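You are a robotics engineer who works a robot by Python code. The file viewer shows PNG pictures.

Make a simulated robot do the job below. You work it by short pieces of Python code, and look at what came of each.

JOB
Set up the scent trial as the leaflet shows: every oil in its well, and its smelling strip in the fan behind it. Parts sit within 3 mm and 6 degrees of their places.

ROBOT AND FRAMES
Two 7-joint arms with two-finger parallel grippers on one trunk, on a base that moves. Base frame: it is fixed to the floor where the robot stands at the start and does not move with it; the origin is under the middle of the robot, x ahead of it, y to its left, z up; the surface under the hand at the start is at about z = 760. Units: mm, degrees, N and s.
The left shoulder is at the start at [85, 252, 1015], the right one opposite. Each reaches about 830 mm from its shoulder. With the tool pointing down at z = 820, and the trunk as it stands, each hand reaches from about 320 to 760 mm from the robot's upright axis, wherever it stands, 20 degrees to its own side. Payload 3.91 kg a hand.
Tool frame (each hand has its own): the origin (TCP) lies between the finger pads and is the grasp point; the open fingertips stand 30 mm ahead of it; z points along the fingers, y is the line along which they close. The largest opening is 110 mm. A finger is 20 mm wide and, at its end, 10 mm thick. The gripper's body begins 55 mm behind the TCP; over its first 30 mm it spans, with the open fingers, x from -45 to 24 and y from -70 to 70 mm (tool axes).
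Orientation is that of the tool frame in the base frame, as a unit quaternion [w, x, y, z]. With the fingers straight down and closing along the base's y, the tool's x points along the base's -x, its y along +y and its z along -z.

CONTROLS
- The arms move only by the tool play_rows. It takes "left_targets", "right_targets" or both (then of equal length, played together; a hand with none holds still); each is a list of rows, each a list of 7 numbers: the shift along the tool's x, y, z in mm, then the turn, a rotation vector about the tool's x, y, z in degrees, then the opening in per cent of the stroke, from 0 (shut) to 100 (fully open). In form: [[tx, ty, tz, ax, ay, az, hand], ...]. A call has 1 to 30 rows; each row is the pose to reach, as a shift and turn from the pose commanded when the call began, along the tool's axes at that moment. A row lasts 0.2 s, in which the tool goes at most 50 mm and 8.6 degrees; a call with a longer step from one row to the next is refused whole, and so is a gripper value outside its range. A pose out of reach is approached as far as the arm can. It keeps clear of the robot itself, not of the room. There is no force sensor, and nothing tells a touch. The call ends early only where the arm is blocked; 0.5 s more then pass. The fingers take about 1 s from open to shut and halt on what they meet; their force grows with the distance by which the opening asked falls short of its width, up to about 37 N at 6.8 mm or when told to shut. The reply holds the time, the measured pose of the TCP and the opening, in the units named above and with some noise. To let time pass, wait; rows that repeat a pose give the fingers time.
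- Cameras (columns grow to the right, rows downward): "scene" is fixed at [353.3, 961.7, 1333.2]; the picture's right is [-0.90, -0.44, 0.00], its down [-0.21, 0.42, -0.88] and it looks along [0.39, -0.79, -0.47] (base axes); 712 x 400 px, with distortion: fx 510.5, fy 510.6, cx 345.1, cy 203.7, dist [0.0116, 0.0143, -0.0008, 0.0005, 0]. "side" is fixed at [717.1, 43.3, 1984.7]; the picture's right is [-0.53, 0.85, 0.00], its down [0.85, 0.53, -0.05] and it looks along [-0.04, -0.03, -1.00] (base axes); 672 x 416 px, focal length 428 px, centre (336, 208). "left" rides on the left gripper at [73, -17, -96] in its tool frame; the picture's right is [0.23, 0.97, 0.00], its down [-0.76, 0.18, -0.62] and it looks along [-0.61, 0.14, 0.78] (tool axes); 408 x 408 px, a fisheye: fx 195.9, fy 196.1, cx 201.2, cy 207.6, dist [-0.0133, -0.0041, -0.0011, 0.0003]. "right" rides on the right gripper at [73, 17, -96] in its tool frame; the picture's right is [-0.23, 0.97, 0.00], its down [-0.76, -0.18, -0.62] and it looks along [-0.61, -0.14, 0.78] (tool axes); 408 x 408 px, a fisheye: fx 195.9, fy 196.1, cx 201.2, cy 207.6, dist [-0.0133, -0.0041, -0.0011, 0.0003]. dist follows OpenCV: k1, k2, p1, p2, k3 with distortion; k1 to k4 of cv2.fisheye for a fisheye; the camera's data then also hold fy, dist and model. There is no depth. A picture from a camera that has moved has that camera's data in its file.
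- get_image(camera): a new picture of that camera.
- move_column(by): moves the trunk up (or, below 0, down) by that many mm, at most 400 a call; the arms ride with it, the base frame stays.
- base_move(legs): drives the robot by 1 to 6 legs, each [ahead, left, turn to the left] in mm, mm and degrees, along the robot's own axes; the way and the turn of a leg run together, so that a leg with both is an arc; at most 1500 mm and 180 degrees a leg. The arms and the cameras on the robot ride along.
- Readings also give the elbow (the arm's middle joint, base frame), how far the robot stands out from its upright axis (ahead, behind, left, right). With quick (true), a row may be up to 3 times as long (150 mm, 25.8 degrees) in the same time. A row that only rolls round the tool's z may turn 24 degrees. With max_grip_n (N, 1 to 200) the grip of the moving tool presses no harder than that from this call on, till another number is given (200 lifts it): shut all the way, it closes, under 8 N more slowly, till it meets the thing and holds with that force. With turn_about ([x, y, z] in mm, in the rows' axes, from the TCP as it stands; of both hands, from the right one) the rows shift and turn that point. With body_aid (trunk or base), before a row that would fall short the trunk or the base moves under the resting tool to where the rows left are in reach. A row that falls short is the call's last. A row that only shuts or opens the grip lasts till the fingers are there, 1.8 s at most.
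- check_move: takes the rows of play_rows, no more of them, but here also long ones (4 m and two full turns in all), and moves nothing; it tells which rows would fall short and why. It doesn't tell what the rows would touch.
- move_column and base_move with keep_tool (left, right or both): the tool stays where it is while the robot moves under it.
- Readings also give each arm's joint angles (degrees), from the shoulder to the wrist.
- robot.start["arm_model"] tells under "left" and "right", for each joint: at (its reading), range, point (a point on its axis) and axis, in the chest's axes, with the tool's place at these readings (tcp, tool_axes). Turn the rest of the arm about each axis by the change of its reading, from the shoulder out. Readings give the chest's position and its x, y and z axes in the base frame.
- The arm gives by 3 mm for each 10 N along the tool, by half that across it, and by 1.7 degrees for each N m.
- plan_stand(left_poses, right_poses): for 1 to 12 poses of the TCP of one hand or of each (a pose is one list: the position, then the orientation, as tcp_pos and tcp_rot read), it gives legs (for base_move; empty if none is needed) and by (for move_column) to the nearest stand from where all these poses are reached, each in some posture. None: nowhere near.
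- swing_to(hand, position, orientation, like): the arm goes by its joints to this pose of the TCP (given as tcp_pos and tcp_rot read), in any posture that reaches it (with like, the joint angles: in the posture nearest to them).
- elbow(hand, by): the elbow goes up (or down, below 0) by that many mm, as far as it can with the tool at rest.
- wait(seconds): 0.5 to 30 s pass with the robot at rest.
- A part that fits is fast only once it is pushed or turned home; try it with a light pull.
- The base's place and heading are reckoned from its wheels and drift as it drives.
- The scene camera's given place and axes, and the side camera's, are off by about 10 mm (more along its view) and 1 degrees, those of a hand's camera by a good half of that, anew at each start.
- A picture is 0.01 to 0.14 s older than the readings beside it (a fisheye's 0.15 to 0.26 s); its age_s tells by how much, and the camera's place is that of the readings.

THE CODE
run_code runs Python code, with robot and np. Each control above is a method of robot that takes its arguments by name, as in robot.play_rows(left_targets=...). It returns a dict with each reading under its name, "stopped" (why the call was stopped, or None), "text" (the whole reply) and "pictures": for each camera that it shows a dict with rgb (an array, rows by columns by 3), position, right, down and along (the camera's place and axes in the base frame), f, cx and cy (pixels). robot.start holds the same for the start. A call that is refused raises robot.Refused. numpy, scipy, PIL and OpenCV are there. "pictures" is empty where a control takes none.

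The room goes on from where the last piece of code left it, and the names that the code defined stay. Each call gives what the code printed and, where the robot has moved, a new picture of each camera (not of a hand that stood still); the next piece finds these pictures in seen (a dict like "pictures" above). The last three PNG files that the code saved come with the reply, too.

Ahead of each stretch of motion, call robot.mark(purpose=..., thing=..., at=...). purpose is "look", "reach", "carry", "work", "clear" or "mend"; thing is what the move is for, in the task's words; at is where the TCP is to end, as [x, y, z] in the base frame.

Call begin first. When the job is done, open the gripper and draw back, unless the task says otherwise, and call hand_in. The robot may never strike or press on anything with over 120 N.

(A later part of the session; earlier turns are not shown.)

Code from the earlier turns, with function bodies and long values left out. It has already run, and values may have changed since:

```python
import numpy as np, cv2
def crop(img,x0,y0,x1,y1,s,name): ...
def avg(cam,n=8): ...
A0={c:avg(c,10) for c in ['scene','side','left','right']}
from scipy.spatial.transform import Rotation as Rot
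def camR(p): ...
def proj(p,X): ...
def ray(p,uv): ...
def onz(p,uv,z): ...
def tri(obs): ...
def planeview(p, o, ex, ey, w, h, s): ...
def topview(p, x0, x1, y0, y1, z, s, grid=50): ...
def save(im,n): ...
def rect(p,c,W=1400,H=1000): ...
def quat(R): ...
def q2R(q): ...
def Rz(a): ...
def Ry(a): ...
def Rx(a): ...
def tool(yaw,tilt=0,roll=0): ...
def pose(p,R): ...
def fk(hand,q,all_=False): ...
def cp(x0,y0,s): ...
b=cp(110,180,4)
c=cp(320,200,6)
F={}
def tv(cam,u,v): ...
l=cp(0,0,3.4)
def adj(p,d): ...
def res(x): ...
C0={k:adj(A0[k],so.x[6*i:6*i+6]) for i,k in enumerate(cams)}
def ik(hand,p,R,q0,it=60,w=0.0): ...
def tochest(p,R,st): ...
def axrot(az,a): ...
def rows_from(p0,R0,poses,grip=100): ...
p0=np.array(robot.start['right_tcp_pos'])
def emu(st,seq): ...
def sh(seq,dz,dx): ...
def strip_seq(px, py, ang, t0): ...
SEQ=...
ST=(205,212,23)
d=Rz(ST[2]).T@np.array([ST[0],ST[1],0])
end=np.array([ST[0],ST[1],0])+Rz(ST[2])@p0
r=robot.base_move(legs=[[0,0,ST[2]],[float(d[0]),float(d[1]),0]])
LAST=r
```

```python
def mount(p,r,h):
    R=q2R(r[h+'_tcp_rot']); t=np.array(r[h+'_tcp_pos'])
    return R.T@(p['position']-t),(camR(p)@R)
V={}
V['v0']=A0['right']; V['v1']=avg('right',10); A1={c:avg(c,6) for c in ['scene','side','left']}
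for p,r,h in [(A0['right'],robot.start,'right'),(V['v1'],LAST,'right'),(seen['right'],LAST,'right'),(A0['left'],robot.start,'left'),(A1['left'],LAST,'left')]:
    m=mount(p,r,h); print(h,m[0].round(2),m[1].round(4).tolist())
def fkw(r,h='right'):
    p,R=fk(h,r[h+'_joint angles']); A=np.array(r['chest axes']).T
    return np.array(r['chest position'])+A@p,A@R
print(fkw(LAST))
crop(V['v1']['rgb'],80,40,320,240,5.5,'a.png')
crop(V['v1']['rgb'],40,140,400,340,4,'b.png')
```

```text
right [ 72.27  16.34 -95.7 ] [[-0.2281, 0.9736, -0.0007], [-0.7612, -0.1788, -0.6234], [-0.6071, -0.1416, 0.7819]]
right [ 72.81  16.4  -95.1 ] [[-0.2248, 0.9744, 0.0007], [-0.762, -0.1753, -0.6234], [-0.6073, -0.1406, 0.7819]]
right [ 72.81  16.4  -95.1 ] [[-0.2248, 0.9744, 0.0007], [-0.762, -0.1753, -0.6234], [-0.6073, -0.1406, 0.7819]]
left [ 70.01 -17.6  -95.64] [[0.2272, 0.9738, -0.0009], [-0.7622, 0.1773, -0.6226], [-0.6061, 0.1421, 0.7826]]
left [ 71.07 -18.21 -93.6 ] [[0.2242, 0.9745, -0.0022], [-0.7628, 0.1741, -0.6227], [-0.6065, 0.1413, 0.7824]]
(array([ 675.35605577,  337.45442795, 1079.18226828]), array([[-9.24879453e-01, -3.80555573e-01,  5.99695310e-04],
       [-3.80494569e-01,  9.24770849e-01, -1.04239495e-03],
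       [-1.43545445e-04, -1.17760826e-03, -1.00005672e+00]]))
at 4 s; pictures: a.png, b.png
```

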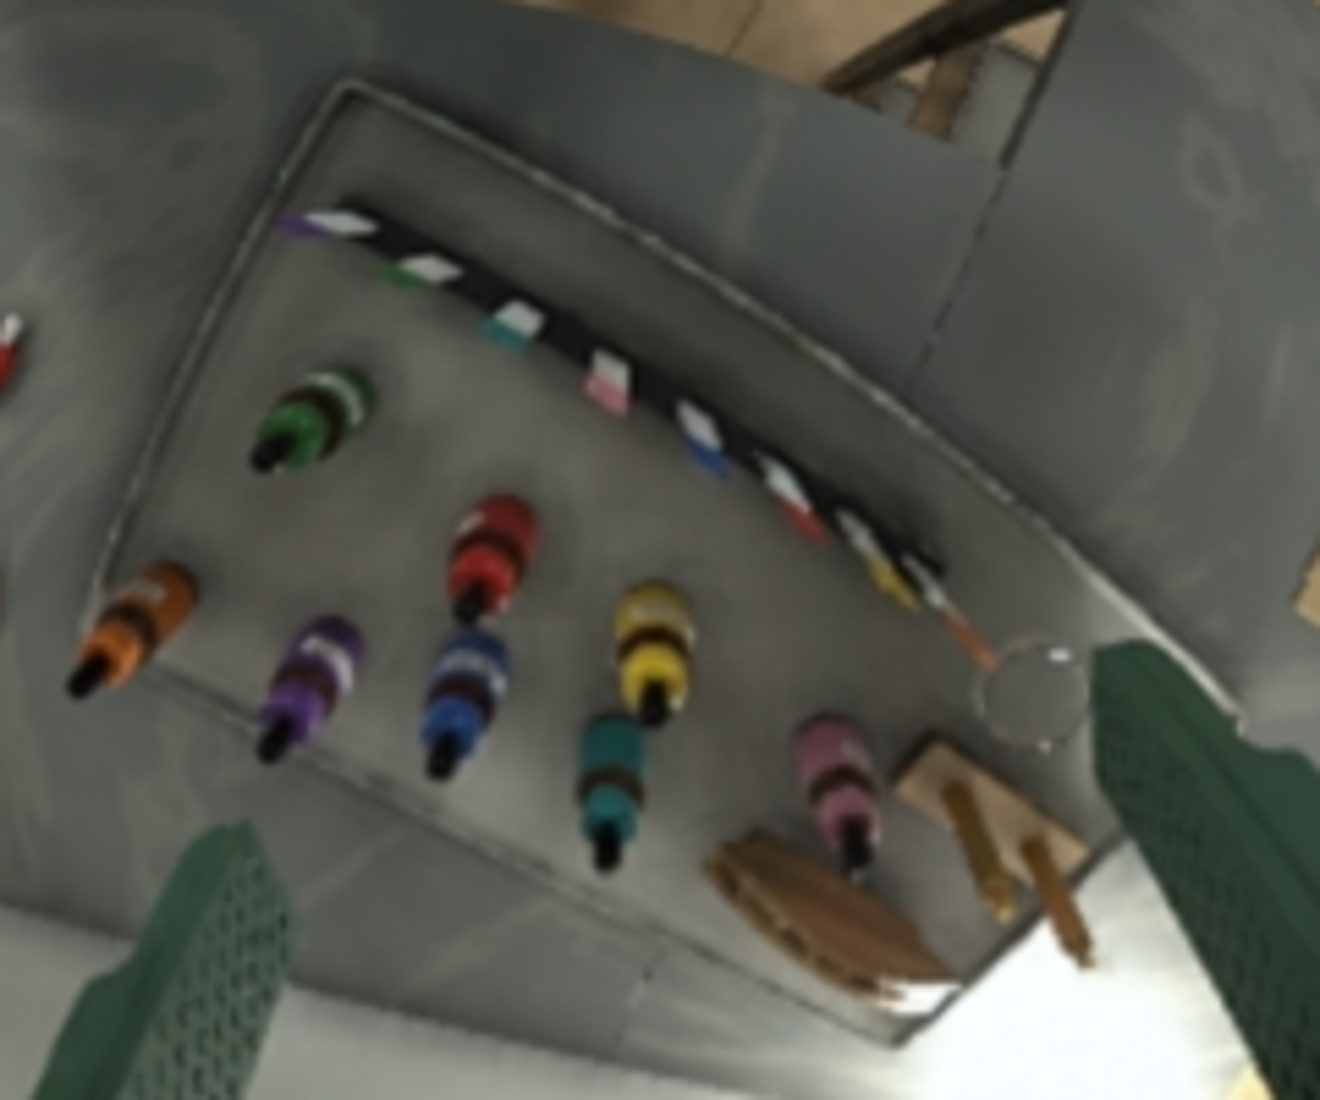

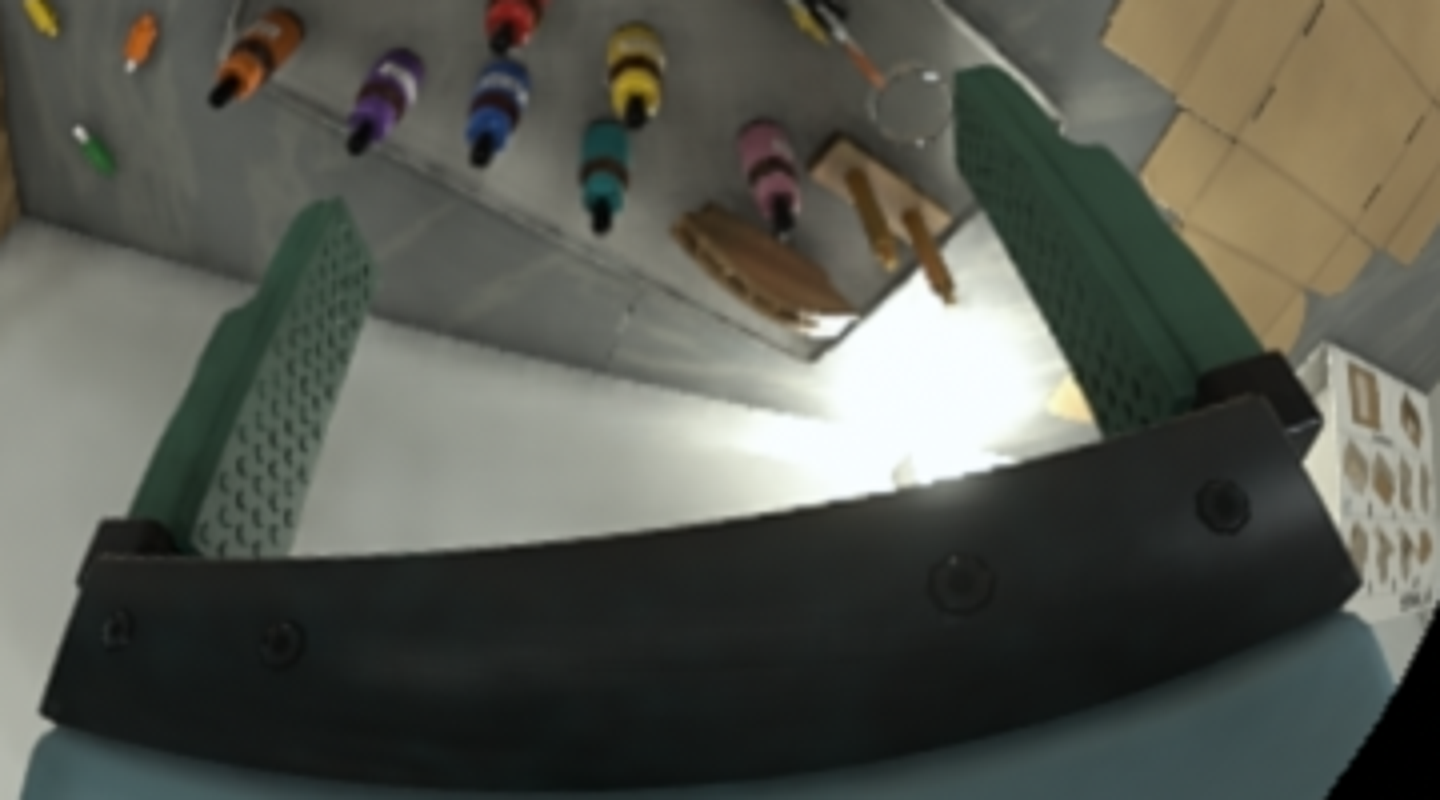

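```python
from scipy.interpolate import CubicSpline, PchipInterpolator
from scipy.spatial.transform import Slerp, RotationSpline
def orth(R):
    u,s,vt=np.linalg.svd(R); return u@vt
MR=orth(camR(V['v1'])@orth(fkw(LAST)[1])+camR(A0['right'])@orth(fkw(robot.start)[1]))  # rows: camera axes in tool frame
MT=np.array([72.8,16.8,-95.7]); print(MR.round(4))
def toolpose(p):
    R=camR(p).T@MR; return p['position']-R@MT,R
def now():
    return toolpose(robot.get_image(camera='right')['pictures']['right'])
CMD=[*now(),100.0]; PAIRS=[]
def path(wps,v=42,w=7.5,ease=True,start=None,lin=False):
    # wps: list of (p,R,grip mm or None); smooth path, sampled in rows
    s=start or CMD
    P=[np.array(s[0],float)]+[np.array(x[0],float) for x in wps]; Rs=[s[1]]+[x[1] for x in wps]; G=[s[2]]
    for x in wps: G.append(G[-1] if len(x)<3 or x[2] is None else x[2]/1.1)
    RR=Rot.from_matrix(np.array(Rs))
    seg=[max(np.linalg.norm(P[i+1]-P[i])/v,np.degrees((RR[i].inv()*RR[i+1]).magnitude())/w,.05) for i in range(len(wps))]
    u=np.r_[0,np.cumsum(seg)]; uu=np.linspace(0,u[-1],600)
    pp=PchipInterpolator(u,np.array(P))(uu) if len(P)>2 and not lin else np.stack([np.interp(uu,u,np.array(P)[:,k]) for k in range(3)],1)
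    rr=Slerp(u,RR)(np.clip(uu,0,u[-1])); gg=np.interp(uu,u,G)
    ds=np.maximum(np.linalg.norm(np.diff(pp,axis=0),axis=1)/v,np.degrees((rr[:-1].inv()*rr[1:]).magnitude())/w)+1e-9
    S=np.r_[0,np.cumsum(ds)]; L=S[-1]
    n=max(1,int(np.ceil(L+(1.0 if ease and L>1.5 else 0))))
    st=np.ones(n)
    if ease and L>1.5 and n>=3: st[0]=.55; st[-1]=.45
    t=np.cumsum(st)/st.sum()*L
    ui=np.interp(t,S,uu); ui[-1]=u[-1]
    out=[(np.array([np.interp(a,uu,pp[:,k]) for k in range(3)]),Slerp(u,RR)([min(a,u[-1])]).as_matrix()[0],float(np.interp(a,u,G))) for a in ui]
    return out
def torows(ps,s=None):
    s=s or CMD
    return [[float(x) for x in np.r_[s[1].T@(p-s[0]),np.degrees(Rot.from_matrix(s[1].T@R).as_rotvec())]]+[float(np.clip(g,0,100))] for p,R,g in ps]
def chk(wps,**k):
    ps=path(wps,**k); st=max(1,int(np.ceil(len(ps)/30))); q=ps[::-1][::st][::-1]
    return len(ps),robot.check_move(right_targets=torows(q))['text'][:400]
def play(ps,**k):
    global LAST
    while ps:
        n=len(ps) if len(ps)<=30 else (len(ps)+1)//2 if len(ps)<=60 else 30
        part,ps=ps[:n],ps[n:]
        r=robot.play_rows(right_targets=torows(part),**k); LAST=r
        p,R=now(); PAIRS.append((r['right_tcp_pos'],r['right_tcp_rot'],p,R))
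        if r['stopped'] or 'short' in r['text']:
            print('STOPPED',r['text']); CMD[:]=[p,R,part[-1][2]]; return r
        CMD[:]=list(part[-1])
    print('t',r['t'],'tcp',p.round(1),'err',(p-CMD[0]).round(2),'rot',np.degrees(Rot.from_matrix(R@CMD[1].T).as_rotvec()).round(2),'gap',r['right_finger_gap'],'q',r['right_joint angles'],'chest',r['chest position'])
    return r
def go(wps,v=42,w=7.5,ease=True,lin=False,**k):
    n,t=chk(wps,v=v,w=w,ease=ease,lin=lin)
    if 'every row' not in t: print('NOT MOVED',n,t); return None
    return play(path(wps,v,w,ease,lin=lin),**k)
def grip(mm,**k): return play([(CMD[0],CMD[1],mm/1.1)],**k)
def mark(pu,th,at): robot.mark(purpose=pu,thing=th,at=[float(x) for x in at])
def view(n,k=8):
    V[n]=avg('right',k); V[n]['gap']=LAST['right_finger_gap']; return V[n]
print(CMD)
Rp=tool(35,27); hov=np.array([836,537,852.])-Rp[:,2]*75+[0,0,15]
print(hov)
mark('reach','first brass post',hov)
go([(hov,Rp,40)])
view('v2')
crop(V['v2']['rgb'],100,60,320,280,5.5,'a.png')
```

```text
[[-0.2266  0.974  -0.001 ]
 [-0.7617 -0.1779 -0.623 ]
 [-0.607  -0.1404  0.7822]]
[array([ 677.58709482,  337.01673192, 1078.83583329]), array([[-9.24748210e-01, -3.80578752e-01,  7.49238108e-04],
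       [-3.80579480e-01,  9.24746819e-01, -1.60614106e-03],
       [-8.15923971e-05, -1.77042072e-03, -9.99998429e-01]]), 100.0]
[808.10845655 517.47013103 933.82548931]
t 5.6 tcp [809.  515.3 936.1] err [ 0.9  -2.18  2.29] rot [-0.18 -0.11 -0.29] gap 40.3 q [135.7, -1.8, -90.5, 57.2, -100.6, 76.8, -131.6] chest [266.3, 235.4, 1023.4]
at 6 s; pictures: scene, right, side, a.png
```

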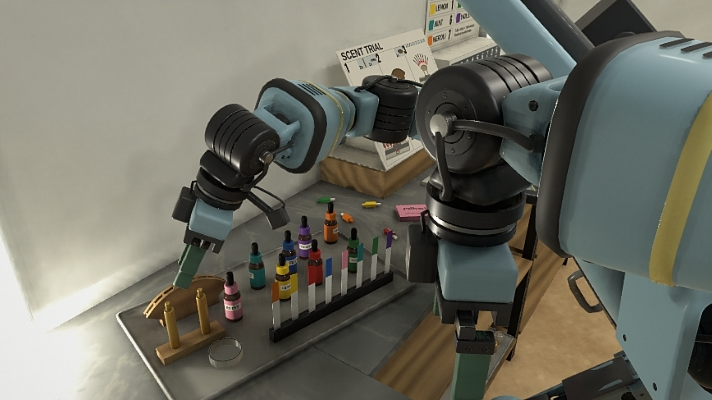

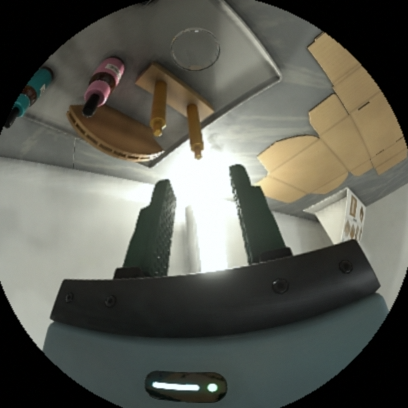

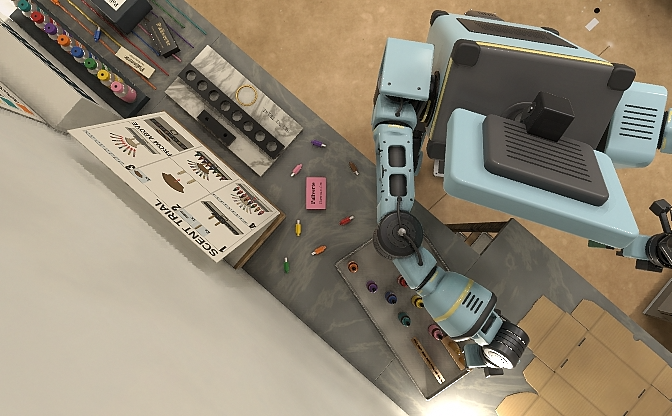

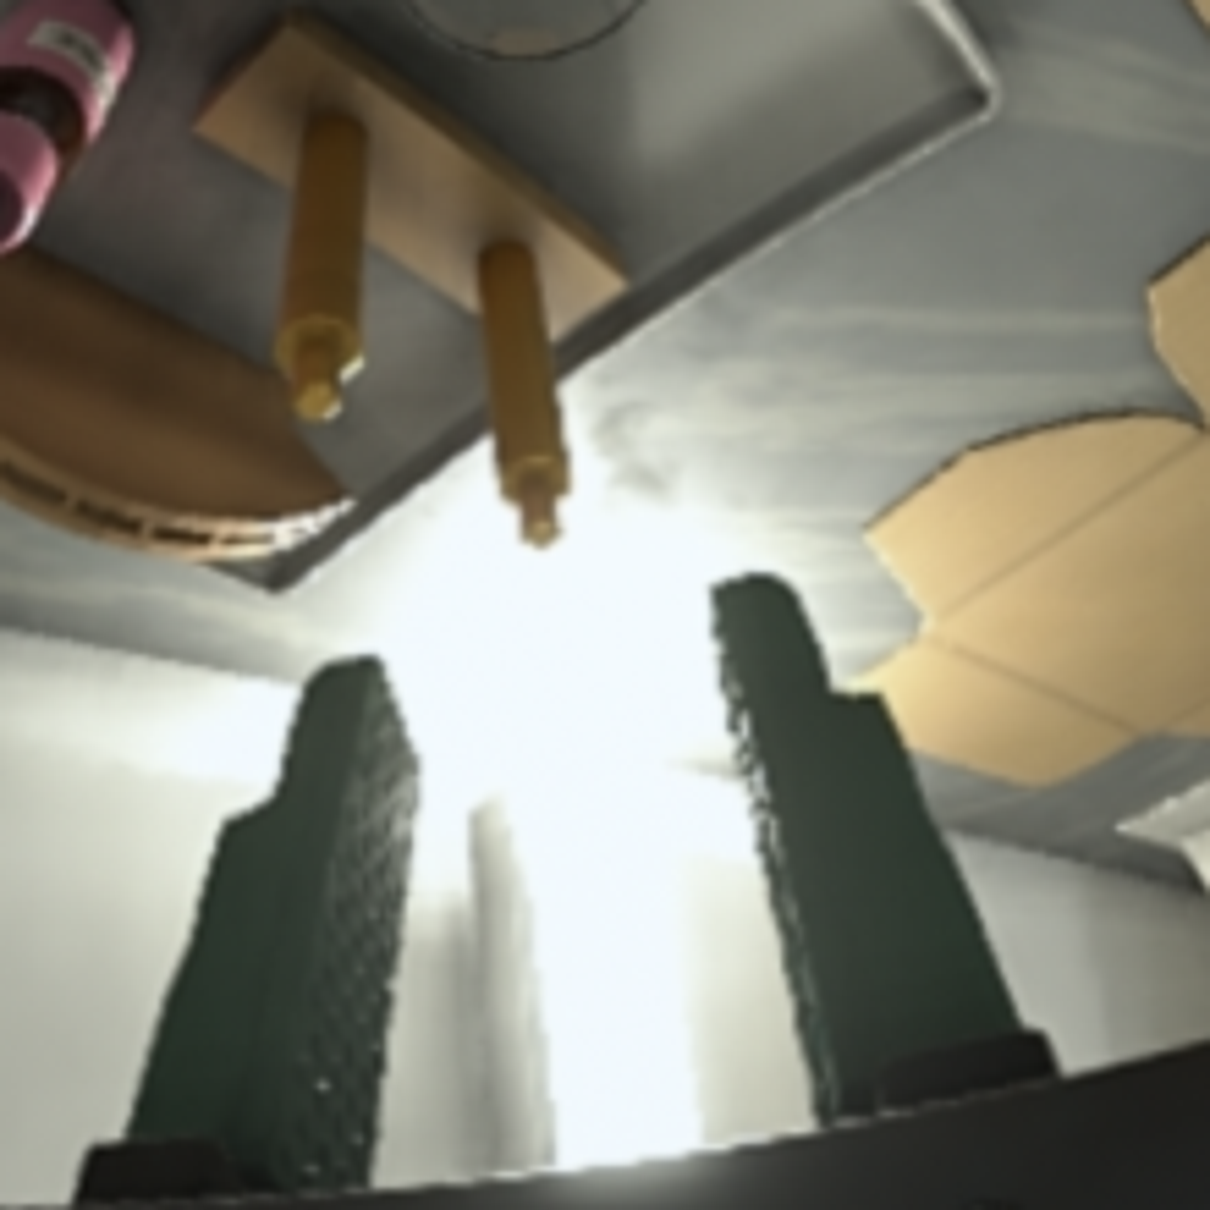

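```python
print(LAST['right_tcp_pos'],LAST['right_tcp_rot'],now()[0].round(2),fkw(LAST)[0].round(2))
for i in range(3):
    r=robot.wait(seconds=.5); p,R=now(); PAIRS.append((r['right_tcp_pos'],r['right_tcp_rot'],p,R))
    print(r['t'],r['right_tcp_pos'],r['right_tcp_rot'],p.round(2),np.degrees(Rot.from_matrix(R@CMD[1].T).as_rotvec()).round(2),fkw(r)[0].round(2),r['chest position'],r['right_joint angles'],r['robot x, y, heading'])
LAST=r; view('v2'); A2={c:avg(c,6) for c in ['scene','side']}
def gcrop(p,x0,y0,x1,y1,s,name=None,pts=None,lines=None,gam=1.0,step=10):
    img=p['rgb'] if isinstance(p,dict) else p
    M=np.float32([[s,0,(-x0+.5)*s-.5],[0,s,(-y0+.5)*s-.5]])
    im=cv2.warpAffine(img,M,(int((x1-x0)*s),int((y1-y0)*s)),flags=cv2.INTER_CUBIC)
    if gam!=1: im=(255*(im/255.)**gam).astype(np.uint8)
    T=lambda q:(int(round(((q[0]-x0+.5)*s-.5)*16)),int(round(((q[1]-y0+.5)*s-.5)*16)))
    if lines is not None:
        for L in lines:
            col=(0,255,0)
            if isinstance(L,tuple): L,col=L
            cv2.polylines(im,[np.array([T(q) for q in L],np.int32)],False,col,1,cv2.LINE_AA,4)
    if pts is not None:
        for q in pts: cv2.circle(im,T(q),40,(255,0,0),1,cv2.LINE_AA,4)
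    if name: save(im,name)
    return im
gcrop(V['v2'],0,0,408,240,3.6,'a.png'); gcrop(V['v1'],0,0,408,240,3.6,'b.png')
```

```text
[808.0, 516.0, 936.2] [0.224, -0.29, 0.928, 0.067] [809.01 515.29 936.12] [807.99 516.6  935.44]
6.1 [807.9, 515.9, 936.2] [0.224, -0.29, 0.928, 0.068] [808.95 515.3  936.11] [-0.1  -0.12 -0.33] [808.61 516.06 935.5 ] [266.4, 235.4, 1023.4] [135.7, -1.7, -90.5, 57.3, -100.7, 76.8, -131.5] [205.1, 206.1, 22.4]
6.6 [807.9, 515.9, 936.1] [0.224, -0.289, 0.928, 0.068] [808.94 515.19 936.07] [-0.11 -0.11 -0.33] [808.61 516.06 935.5 ] [266.4, 235.4, 1023.4] [135.7, -1.7, -90.5, 57.3, -100.7, 76.8, -131.5] [205.1, 206.1, 22.4]
7.1 [807.9, 515.8, 936.1] [0.224, -0.289, 0.928, 0.068] [808.94 515.18 936.07] [-0.11 -0.11 -0.34] [808.61 516.06 935.5 ] [266.4, 235.4, 1023.4] [135.7, -1.7, -90.5, 57.3, -100.7, 76.8, -131.5] [205.1, 206.1, 22.4]
at 7 s; pictures: scene, side, a.png, b.png
```

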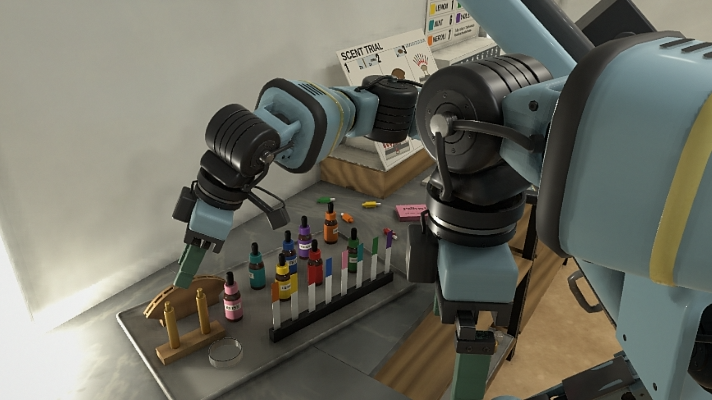

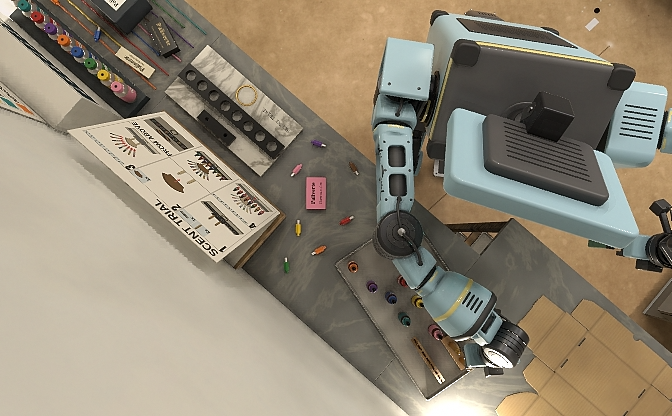

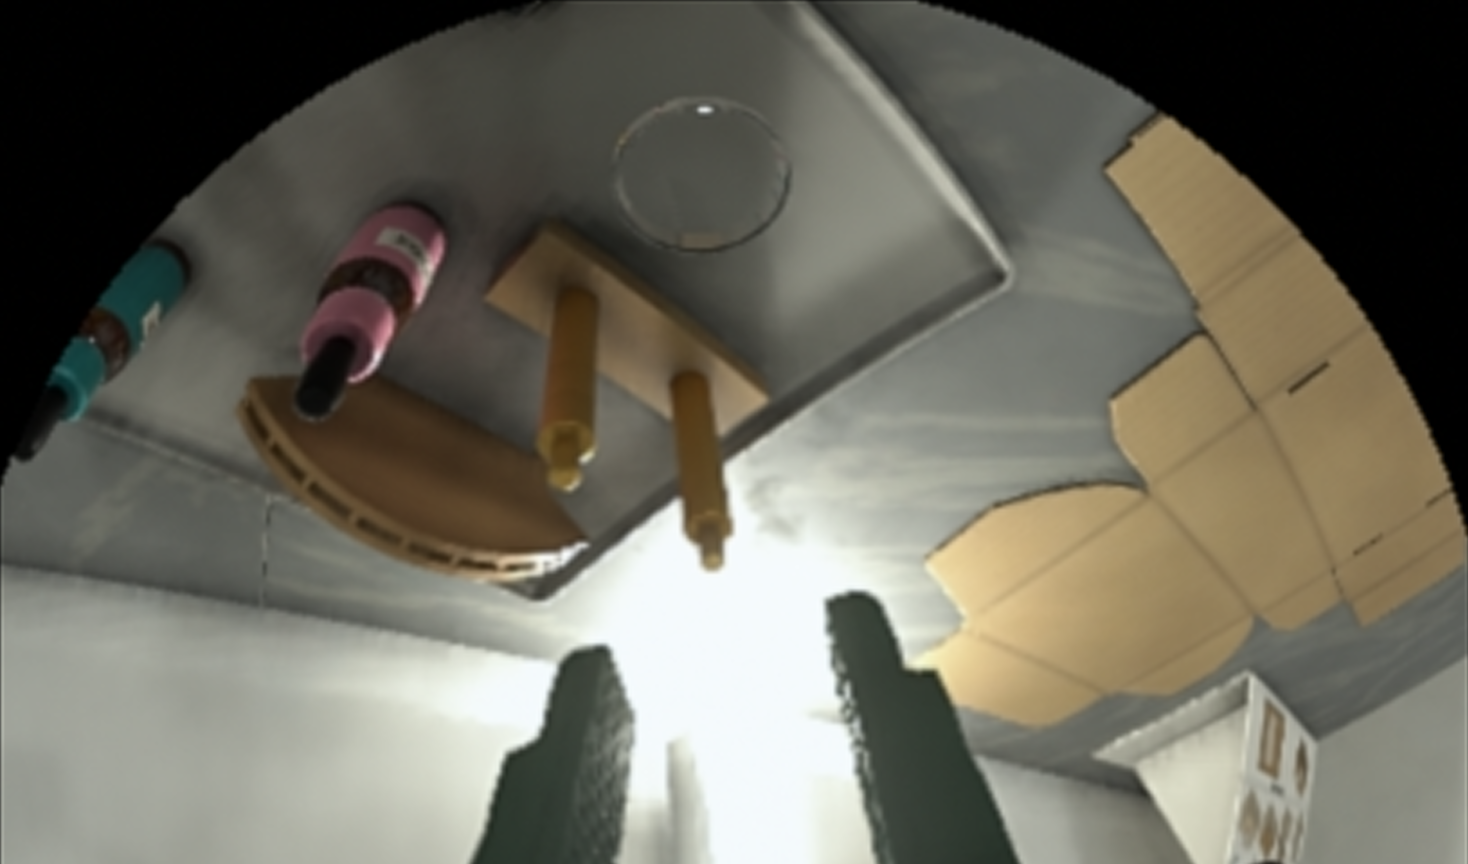

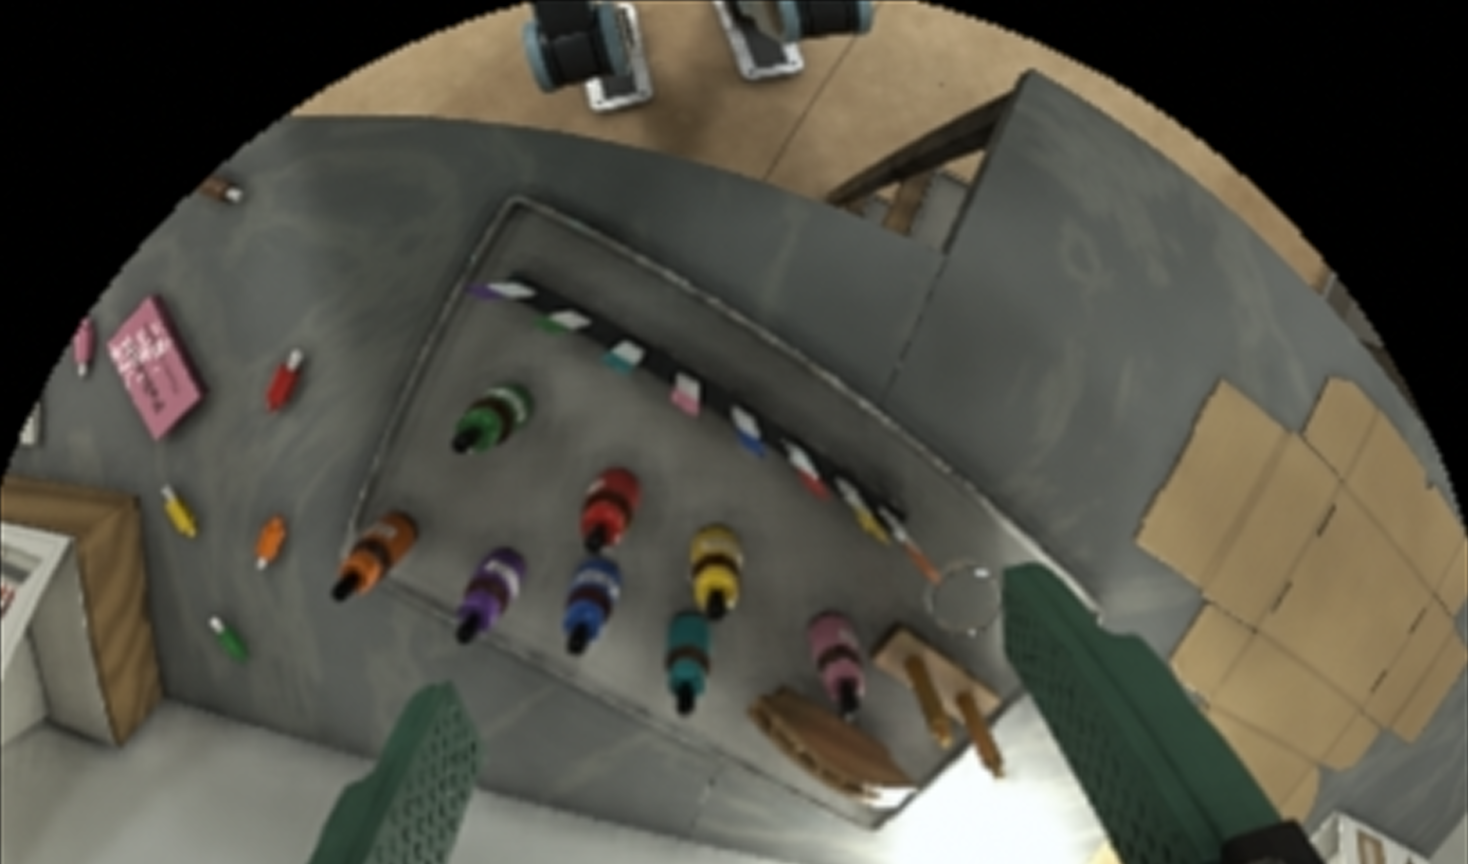

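```python
DELTA=np.zeros(6)   # hand-eye correction in the tool frame: shift, rotation (deg)
def toolcam(delta=None):
    d=DELTA if delta is None else delta
    R=Rot.from_rotvec(np.radians(d[3:])).as_matrix(); p=dict(V['v1'])
    p['position']=MT+d[:3]; M=MR@R.T; p['right'],p['down'],p['along']=M; return p
def finger_lines(gap):
    L=[]
    for s in (-1,1):
        y=s*gap/2
        L.append(np.array([[10,y,z] for z in np.linspace(-55,30,20)]+[[-10,y,z] for z in np.linspace(30,-55,20)]))
        L.append(np.array([[10,y,30],[10,y+s*10,30],[10,y+s*10,10]]))
    return L
tc=toolcam()
a=gcrop(V['v2'],130,150,290,290,6,None,lines=[proj(tc,L) for L in finger_lines(40.3)],gam=.7)
save(a,'a.png')
a=gcrop(V['v0'],80,180,150,280,9,None,lines=[proj(tc,L) for L in finger_lines(110.1)],gam=.7)
b_=gcrop(V['v0'],265,145,335,245,9,None,lines=[proj(tc,L) for L in finger_lines(110.1)],gam=.7)
save(np.hstack([a,b_]),'b.png')
```

```text
at 7 s; pictures: a.png, b.png
```

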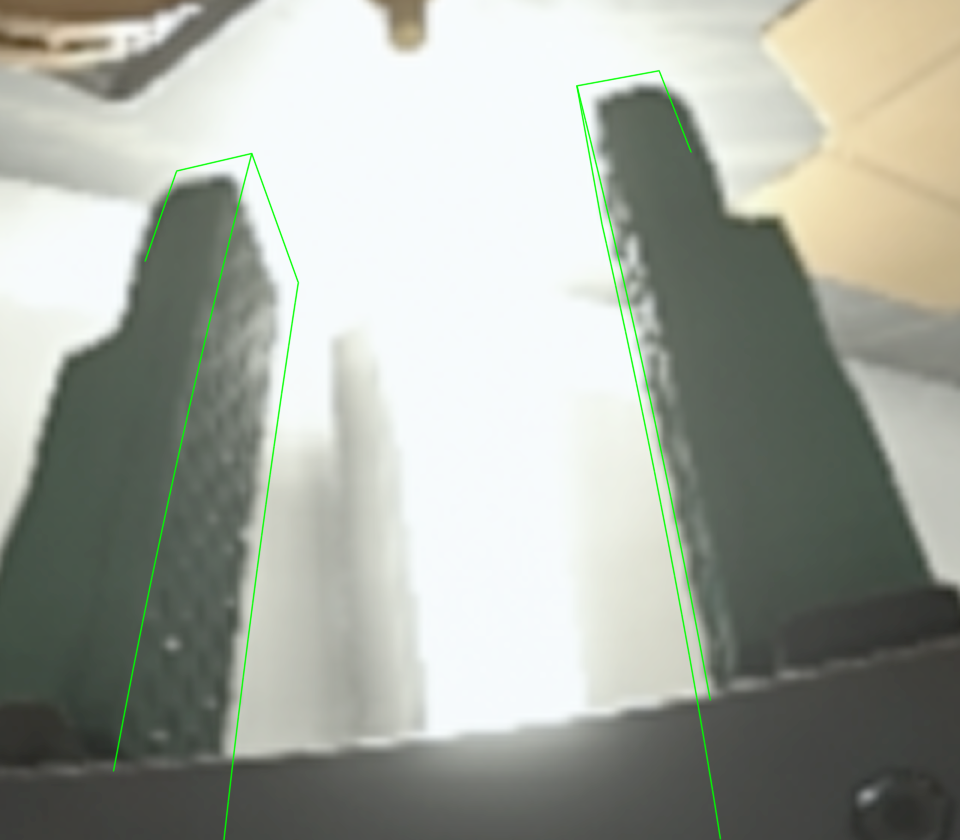

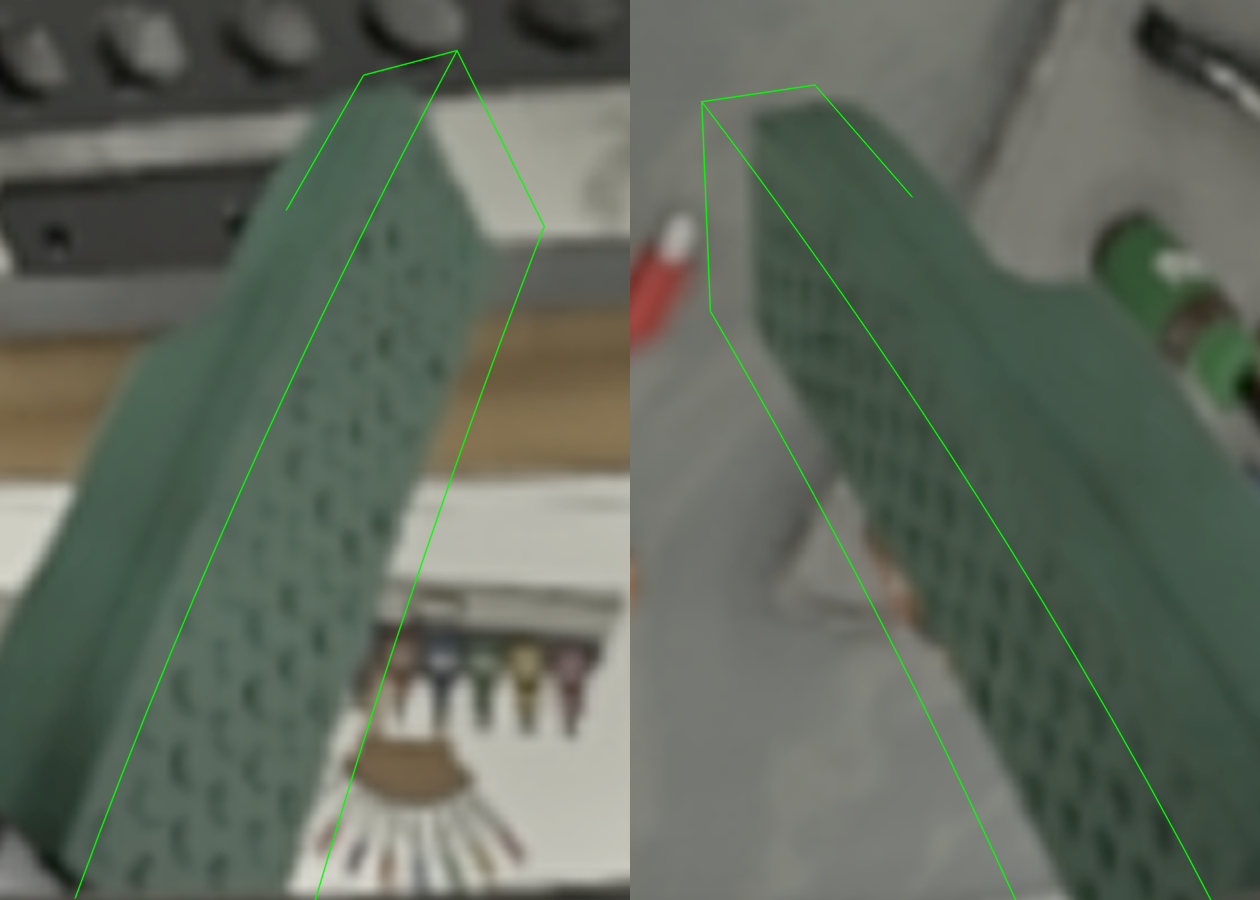

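```python
c6=cp(130,150,6); c9=cp(80,180,9); c9b=cp(265,145,9)
# (gap, side, near/far, pixel)
FING=[(40.3,-1,1,c6(235,176)),(40.3,-1,-1,c6(277,293)),(40.3,1,1,c6(596,102)),(110.1,-1,1,c9(408,84)),(110.1,-1,-1,c9(492,252)),(110.1,1,1,c9b(122,119)),(110.1,1,-1,c9b(125,325))]
FEDGE=[(40.3,-1,-1,c6(224,750)),(40.3,-1,-1,c6(250,520)),(110.1,-1,-1,c9(287,888)),(110.1,-1,-1,c9(390,558)),(110.1,1,-1,c9b(1058-630,890)),(110.1,1,-1,c9b(905-630,597))]
V['scene']=A0['scene'];V['side']=A0['side'];V['l0']=A0['left'];V['l1']=A1['left']
ren={'right':'v0','left':'l0','scene':'scene','side':'side'}
TR={n:{ren[k]:uv for k,uv in F[n].items()} for n in F if n not in('slabFL','slabNL','slabNR','fanL','fanR','LBR','LBL')}
c3=cp(0,0,3.6); c55=cp(80,40,5.5)
for n,uv in {'orange':(80,686),'violet':(272,748),'blue':(440,765),'red':(470,607),'teal':(606,858),'yellow':(655,710),'pink':(856,855),'green':(267,457),'postA':(1086,960),'postB':(1004,913),'dish':(1033,693),'trayNR':(346,85),'trayFL':(897,1043)}.items(): TR[n]['v1']=c55(*uv)
for n,uv in {'w_green':(216,623),'w_yel':(168,491),'w_red':(296,357),'w_brown':(234,194),'w_pink':(83,370),'w_or':(263,564),'boxF':(158,440)}.items(): TR[n]['v1']=c3(*uv)
for n,uv in {'pink':(313,403),'postA':(712,560),'postB':(566,478),'dish':(702,174),'trayFL':(540,599)}.items(): TR[n]['v2']=c3(*uv)
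TR['h1']={'v1':c3(900,627),'v2':c3(548,226),'side':c(775,800),'scene':b(464,601)}
TR['h2']={'v1':c3(872,661),'v2':c3(484,298),'scene':b(426,560)}
TR['h3']={'v1':c3(1000,699),'v2':c3(768,398),'scene':b(221,712)}
TR['c1']={'v1':c3(1136,540),'v2':c3(1104,170),'side':tv('side',616,302)}
TR['c2']={'v1':c3(1171,661),'v2':c3(1111,402),'side':tv('side',700,218)}
TR['c3']={'v1':c3(1410,744),'v2':c3(1362,627)}
TR['c4']={'v1':c3(1282,597),'v2':c3(1309,378)}
TR['c5']={'v1':c3(1380,681),'v2':c3(1367,545)}
SIG={n:0.6 for n in TR}
EPOCH={'v0':0,'l0':0}  # default epoch 1; frame = current epoch
CUR=1
def epoch(k): return V[k].get('epoch',EPOCH.get(k,1))
PAR={}
def getp(par,k,n): return par.get(k,np.zeros(n))
def camof(k,par=None):
    par=PAR if par is None else par; p=V[k]
    if k in('scene','side'): return adj(p,getp(par,k,6))
    M=camR(p); pos=p['position']
    if k[0]=='l': d=getp(par,'dl',6); Rt=M.T; 
    else: d=getp(par,'dr',6); Rt=M.T@MR
    pos=pos+Rt@d[:3]; Rw=Rot.from_rotvec(Rt@np.radians(d[3:])).as_matrix(); M=M@Rw.T
    e=getp(par,'e_'+k,6); pos=pos+e[:3]; M=M@Rot.from_rotvec(np.radians(e[3:])).as_matrix().T
    if epoch(k)!=CUR:
        o=getp(par,'ep%d'%epoch(k),4); c0=np.array([600,0,0.]); Rb=Rz(o[3]); pos=c0+Rb@(pos-c0)+o[:3]; M=M@Rb.T
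    q=dict(p); q['position']=pos; q['right'],q['down'],q['along']=M; return q
def camrays(p,uv):
    q=dict(p); q['right'],q['down'],q['along']=np.eye(3); return ray(q,uv)
def finger_res(par):
    tc=toolcam(getp(par,'dr',6)); g0,zt,w=getp(par,'fing',3); r=[]
    for gap,s,n,uv in FING: r+=list((proj(tc,[n*(10+w),s*(gap/2+g0),30+zt])-uv)/.5)
    for gap,s,n,uv in FEDGE:
        d=ray(tc,uv); P=np.array([n*(10+w),s*(gap/2+g0),0])-tc['position']; nn=np.cross(P,[0,0,1]); r.append(nn@d/np.linalg.norm(nn)*196/.6)
    return np.array(r)
def BA(free=None,iters=8,esig=(.4,.07),verbose=True):
    global X3,DELTA
    names=[n for n in TR if len(TR[n])>=2]; views=sorted({k for n in names for k in TR[n]})
    obs={k:([i for i,n in enumerate(names) if k in TR[n]]) for k in views}
    UV={k:np.array([TR[names[i]][k] for i in obs[k]]) for k in views}
    CR={k:camrays(V[k],UV[k]) for k in views}
    Wt={k:np.array([V[k]['f']/SIG.get(names[i],.3) for i in obs[k]]) for k in views}; RW={k:np.ones(len(obs[k])) for k in views}
    pri={'dr':[4,4,4,.5,.5,.5],'dl':[4,4,4,.5,.5,.5],'scene':[12,12,12,1,1,1],'side':[12,12,15,1,1,1],'fing':[.7,1,.7]}
    for k in views:
        if k not in('scene','side'):
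            pri['e_'+k]=[esig[0]]*3+[esig[1]]*3
            if epoch(k)!=CUR: pri['ep%d'%epoch(k)]=[10,10,.5,1]
    keys=[k for k in pri if free is None or k in free]; off=np.cumsum([0]+[len(pri[k]) for k in keys]); ps=np.concatenate([pri[k] for k in keys])
    x=np.concatenate([getp(PAR,k,len(pri[k])) for k in keys]); N=len(names)
    def un(x): 
        p=dict(PAR); p.update({k:x[off[i]:off[i+1]] for i,k in enumerate(keys)}); return p
    def poses(par,ks): 
        o={}
        for k in ks: c=camof(k,par); o[k]=(c['position'],np.array([c['right'],c['down'],c['along']]))
        return o
    def solveX(PS,dist):
        A=np.zeros((N,3,3))+1e-12*np.eye(3); B=np.zeros((N,3))
        for k in views:
            d=CR[k]@PS[k][1]; w=(Wt[k]*RW[k]/dist[k])**2; M=(np.eye(3)-d[:,:,None]*d[:,None,:])*w[:,None,None]
            A[obs[k]]+=M; B[obs[k]]+=M@PS[k][0]
        return np.linalg.solve(A,B[...,None])[...,0]
    def rs(PS,X):
        o={}
        for k in views:
            v=(X[obs[k]]-PS[k][0])@PS[k][1].T; v/=np.linalg.norm(v,axis=1,keepdims=True); o[k]=(v-CR[k])*Wt[k][:,None]
        return o
    def full(x,PS,dist):
        X=solveX(PS,dist); o=rs(PS,X)
        return np.concatenate([(o[k]*RW[k][:,None]).ravel() for k in views]+[finger_res(un(x)),x/ps])
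    dist={k:np.full(len(obs[k]),400.) for k in views}
    for it in range(iters):
        PS=poses(un(x),views)
        for j in range(2):
            X=solveX(PS,dist); dist={k:np.maximum(np.linalg.norm(X[obs[k]]-PS[k][0],axis=1),60) for k in views}
        if it>0:
            o=rs(PS,X); RW={k:1/np.sqrt(1+(np.linalg.norm(o[k],axis=1)/2.5)**2) for k in views}
        r0=full(x,PS,dist); J=np.zeros((len(r0),len(x)))
        for i,kk in enumerate(keys):
            aff=[kk[2:]] if kk.startswith('e_') else views
            for j in range(off[i],off[i+1]):
                xx=x.copy(); xx[j]+=1e-3; P2=dict(PS); P2.update(poses(un(xx),aff)); J[:,j]=(full(xx,P2,dist)-r0)/1e-3
        H=J.T@J; dx=-np.linalg.solve(H,J.T@r0); x=x+dx
    PAR.update(un(x)); PS=poses(PAR,views); X=solveX(PS,dist); o=rs(PS,X); X3=dict(zip(names,X)); DELTA=PAR.get('dr',DELTA)
    sd=np.sqrt(np.diag(np.linalg.inv(H)))
    global RES; RES={(names[i],k):np.linalg.norm(o[k][j])*SIG.get(names[i],.3) for k in views for j,i in enumerate(obs[k])}
    if verbose:
        for i,k in enumerate(keys):
            if k.startswith('e_'):
                if verbose>1 or k[2:] in list(V)[-3:]: print(k,PAR[k].round(2),len(obs[k[2:]]),'med px',np.median([RES[names[i],k[2:]] for i in obs[k[2:]]]).round(2))
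            else: print(k,PAR[k].round(2),'sd',sd[off[i]:off[i+1]].round(2))
        print('finger res',finger_res(PAR).round(1))
BA(verbose=2)
for n in ['postA','postB','h1','h2','h3','c1','c2','c3','c4','dish','pink','holeR','ring']: print(n,X3[n].round(1),{k:round(RES[n,k],1) for k in TR[n]})
```

```text
dr [-0.93 -1.73  8.5  -0.41 -0.93 -0.32] sd [0.48 0.37 1.19 0.14 0.18 0.14]
dl [-3.18 -0.4   2.78 -0.1   0.17  0.09] sd [2.87 2.95 3.13 0.38 0.35 0.31]
scene [ 6.07 -8.72 -5.04 -0.7  -0.23 -0.4 ] sd [3.94 3.59 4.14 0.2  0.28 0.18]
side [-4.340e+00  1.176e+01  1.720e+00  1.000e-02 -3.900e-01 -3.700e-01] sd [6.48 6.39 5.06 0.3  0.33 0.18]
fing [ 0.87 -1.02 -0.82] sd [0.26 0.92 0.15]
e_l0 [ 0.02 -0.03 -0.02  0.   -0.    0.  ] 4 med px 0.34
ep0 [ 4.88  2.74 -0.08 -0.32] sd [2.03 2.5  0.49 0.23]
e_v0 [-0.01  0.03 -0.03  0.02  0.01 -0.  ] 11 med px 0.32
e_v1 [ 0.13 -0.09  0.22 -0.02 -0.04 -0.03] 28 med px 0.39
e_v2 [-0.14  0.08 -0.16  0.01  0.02  0.02] 13 med px 0.24
finger res [-0.6 -0.5  0.8  1.6 -0.6 -0.5  0.7  0.3  1.4  0.  -0.4  0.5 -0.5 -0.7
  0.9  0.4 -0.1  0.1 -0.2 -0.9]
postA [844.9 536.1 860.8] {'scene': np.float64(0.2), 'side': np.float64(0.3), 'v1': np.float64(0.3), 'v2': np.float64(0.2)}
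postB [825.  491.6 861.5] {'scene': np.float64(0.4), 'side': np.float64(0.1), 'v1': np.float64(0.6), 'v2': np.float64(0.0)}
h1 [800.5 474.6 778. ] {'v1': np.float64(0.5), 'v2': np.float64(0.3), 'side': np.float64(0.3), 'scene': np.float64(0.3)}
h2 [828.5 462.3 779.4] {'v1': np.float64(0.4), 'v2': np.float64(0.1), 'scene': np.float64(0.3)}
h3 [841.  563.8 781.3] {'v1': np.float64(0.1), 'v2': np.float64(0.2), 'scene': np.float64(0.3)}
c1 [ 707.   133.5 1302.9] {'v1': np.float64(370.0), 'v2': np.float64(390.2), 'side': np.float64(0.0)}
c2 [ 763.1   93.6 1144.5] {'v1': np.float64(317.6), 'v2': np.float64(381.2), 'side': np.float64(0.0)}
c3 [ 796.7 1165.4  765.7] {'v1': np.float64(0.0), 'v2': np.float64(0.0)}
c4 [705.1 800.  761.6] {'v1': np.float64(0.1), 'v2': np.float64(0.0)}
dish [771.7 510.3 779.9] {'scene': np.float64(1.0), 'side': np.float64(0.4), 'v1': np.float64(0.5), 'v2': np.float64(0.5)}
pink [816.1 431.  855.9] {'scene': np.float64(0.1), 'side': np.float64(0.3), 'v1': np.float64(0.9), 'v2': np.float64(0.5)}
holeR [ 643.9 -425.7  785. ] {'scene': np.float64(0.3), 'side': np.float64(0.7), 'v0': np.float64(0.4)}
ring [ 527.  -367.6  772.8] {'scene': np.float64(0.6), 'side': np.float64(0.5), 'v0': np.float64(0.2)}
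at 7 s; pictures: none, as the robot has not moved
```

```python
del TR['c1']['side'],TR['c2']['side']
BA(verbose=1)
for n in ['postA','postB','h1','h2','h3','c1','c2']: print(n,X3[n].round(1))
def circ(c,r,ax=(0,0,1),n=48):
    ax=np.array(ax,float); ax/=np.linalg.norm(ax); a=np.cross(ax,[1,0.01,0]); a/=np.linalg.norm(a); b_=np.cross(ax,a); t=np.linspace(0,2*np.pi,n)
    return np.array(c,float)+r*(np.cos(t)[:,None]*a+np.sin(t)[:,None]*b_)
def postlines(cam,top,rb=7,rp=4,pin=10,body=70,ax=(0,0,1),pin2=None):
    top=np.array(top); ax=np.array(ax,float)
    L=[circ(top,rp,ax),circ(top-ax*pin,rb,ax),circ(top-ax*(pin+body),rb,ax)]
    if pin2: L.append(circ(top-ax*(pin+body+pin2),rp,ax))
    return [proj(cam,x) for x in L]
cv_=camof('v2')
gcrop(V['v2'],125,55,225,170,10,'a.png',lines=postlines(cv_,X3['postA'])+postlines(cv_,X3['postB']),gam=.7)
cs=camof('scene')
gcrop(A2['scene'],145,275,235,370,10,'b.png',lines=postlines(cs,X3['postA'])+postlines(cs,X3['postB']),gam=.8)
```

```text
dr [-0.98 -1.64  8.61 -0.39 -0.93 -0.29] sd [0.48 0.36 1.18 0.13 0.18 0.13]
dl [-3.04 -0.45  2.76 -0.09  0.18  0.09] sd [2.87 2.95 3.13 0.38 0.35 0.31]
scene [ 5.79 -7.82 -4.95 -0.71 -0.25 -0.42] sd [3.94 3.49 4.15 0.2  0.28 0.18]
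side [-4.690e+00  1.138e+01  2.860e+00  1.000e-02 -4.100e-01 -3.900e-01] sd [6.48 6.39 4.96 0.3  0.33 0.18]
fing [ 0.85 -0.99 -0.82] sd [0.26 0.92 0.15]
e_l0 [ 0.02 -0.03 -0.02  0.   -0.    0.  ] 4 med px 0.33
ep0 [ 4.57  2.33 -0.07 -0.33] sd [2.02 2.48 0.49 0.23]
finger res [-0.5 -0.5  0.9  1.6 -0.7 -0.5  0.7  0.4  1.4  0.1 -0.3  0.5 -0.5 -0.7
  0.9  0.4 -0.1  0.1 -0.2 -0.9]
postA [845.3 536.2 860.4]
postB [825.3 491.7 861.1]
h1 [800.8 474.7 777.4]
h2 [828.9 462.3 778.8]
h3 [841.4 564.  780.8]
c1 [706.6 632.  757.1]
c2 [787.8 710.5 762.6]
at 7 s; pictures: a.png, b.png
```

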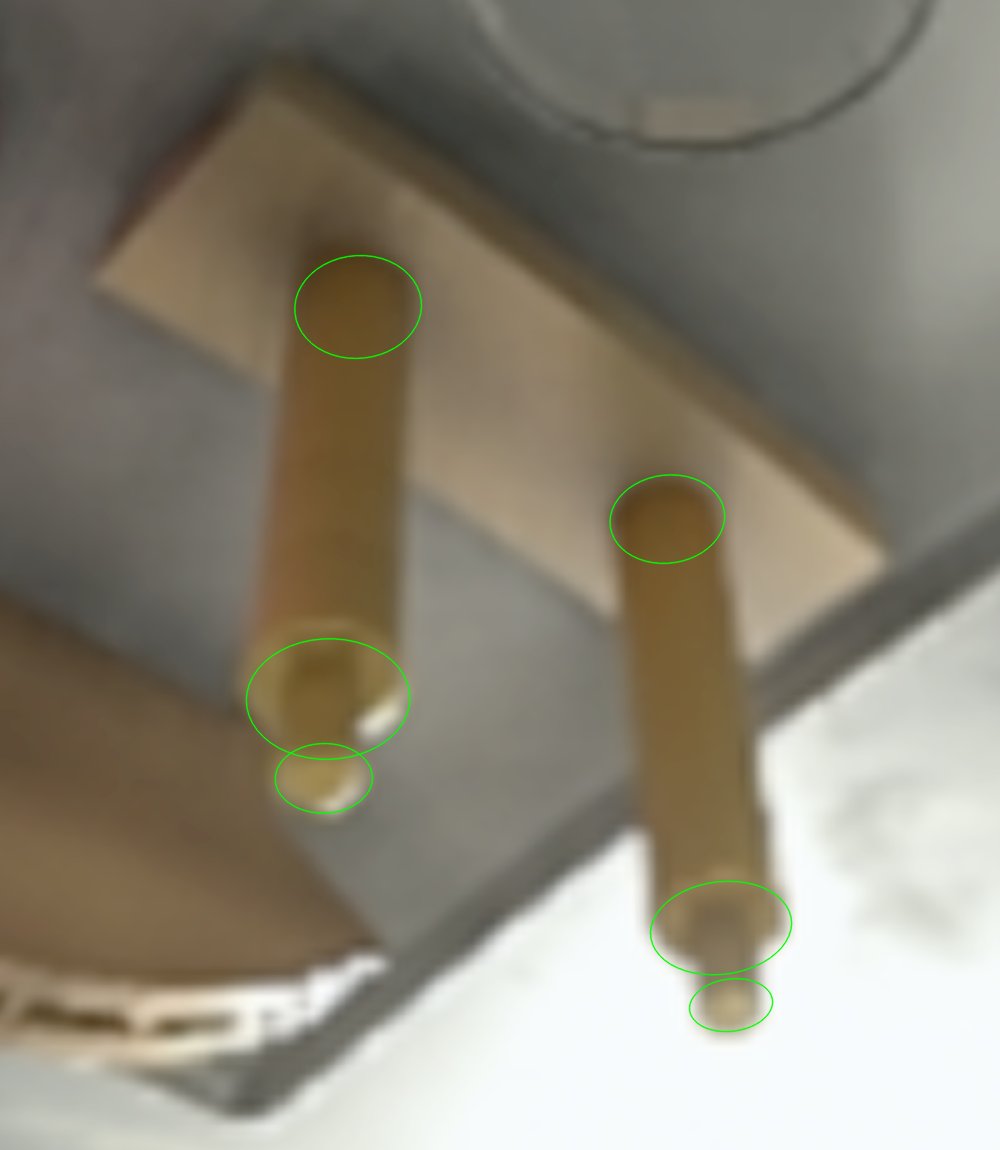

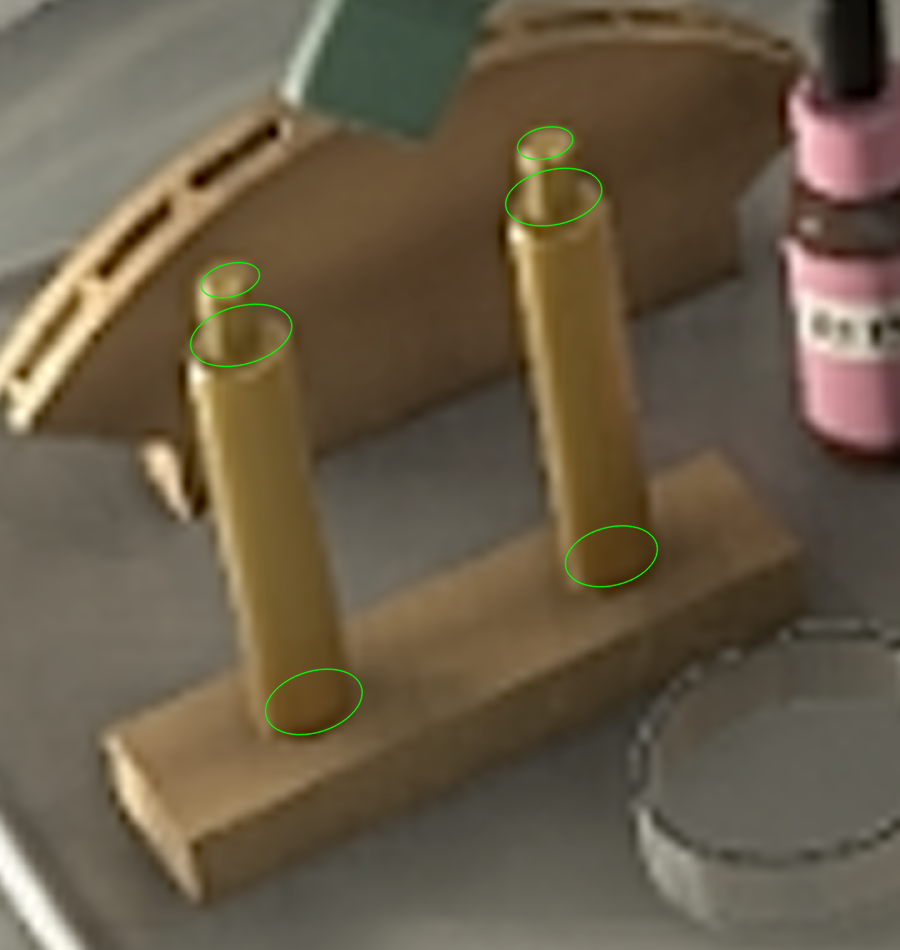

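```python
def sync(): CMD[0],CMD[1]=now()
sync()
Rp=tool(31,25); PA=np.array([845.2,536.4,834.]); gp=PA-Rp[:,2]*18
print(gp, gp+Rp@(MT+DELTA[:3]))
mark('reach','first brass post',gp)
go([(gp-Rp[:,2]*25+[0,0,22],Rp,36),(gp,Rp,32)],v=30)
view('v3'); cv_=camof('v3')
gcrop(V['v3'],110,80,290,280,6,'a.png',lines=postlines(cv_,X3['postA'],rp=3.5,pin=12)+postlines(cv_,X3['postB'],rp=3.5,pin=12),gam=.7)
gcrop(seen['scene'] if False else avg('scene',4),120,200,320,380,6,'b.png')
```

```text
[838.67941802 532.48203907 850.31354017] [743.53254474 492.99514961 898.89637697]
t 8.4 tcp [838.2 534.7 848.3] err [-0.47  2.24 -1.99] rot [0.05 0.14 0.03] gap 31.6 q [127.2, -10.5, -93.3, 37.9, -102.2, 70.3, -137.5] chest [266.4, 235.4, 1023.4]
at 8 s; pictures: scene, right, side, a.png, b.png
```

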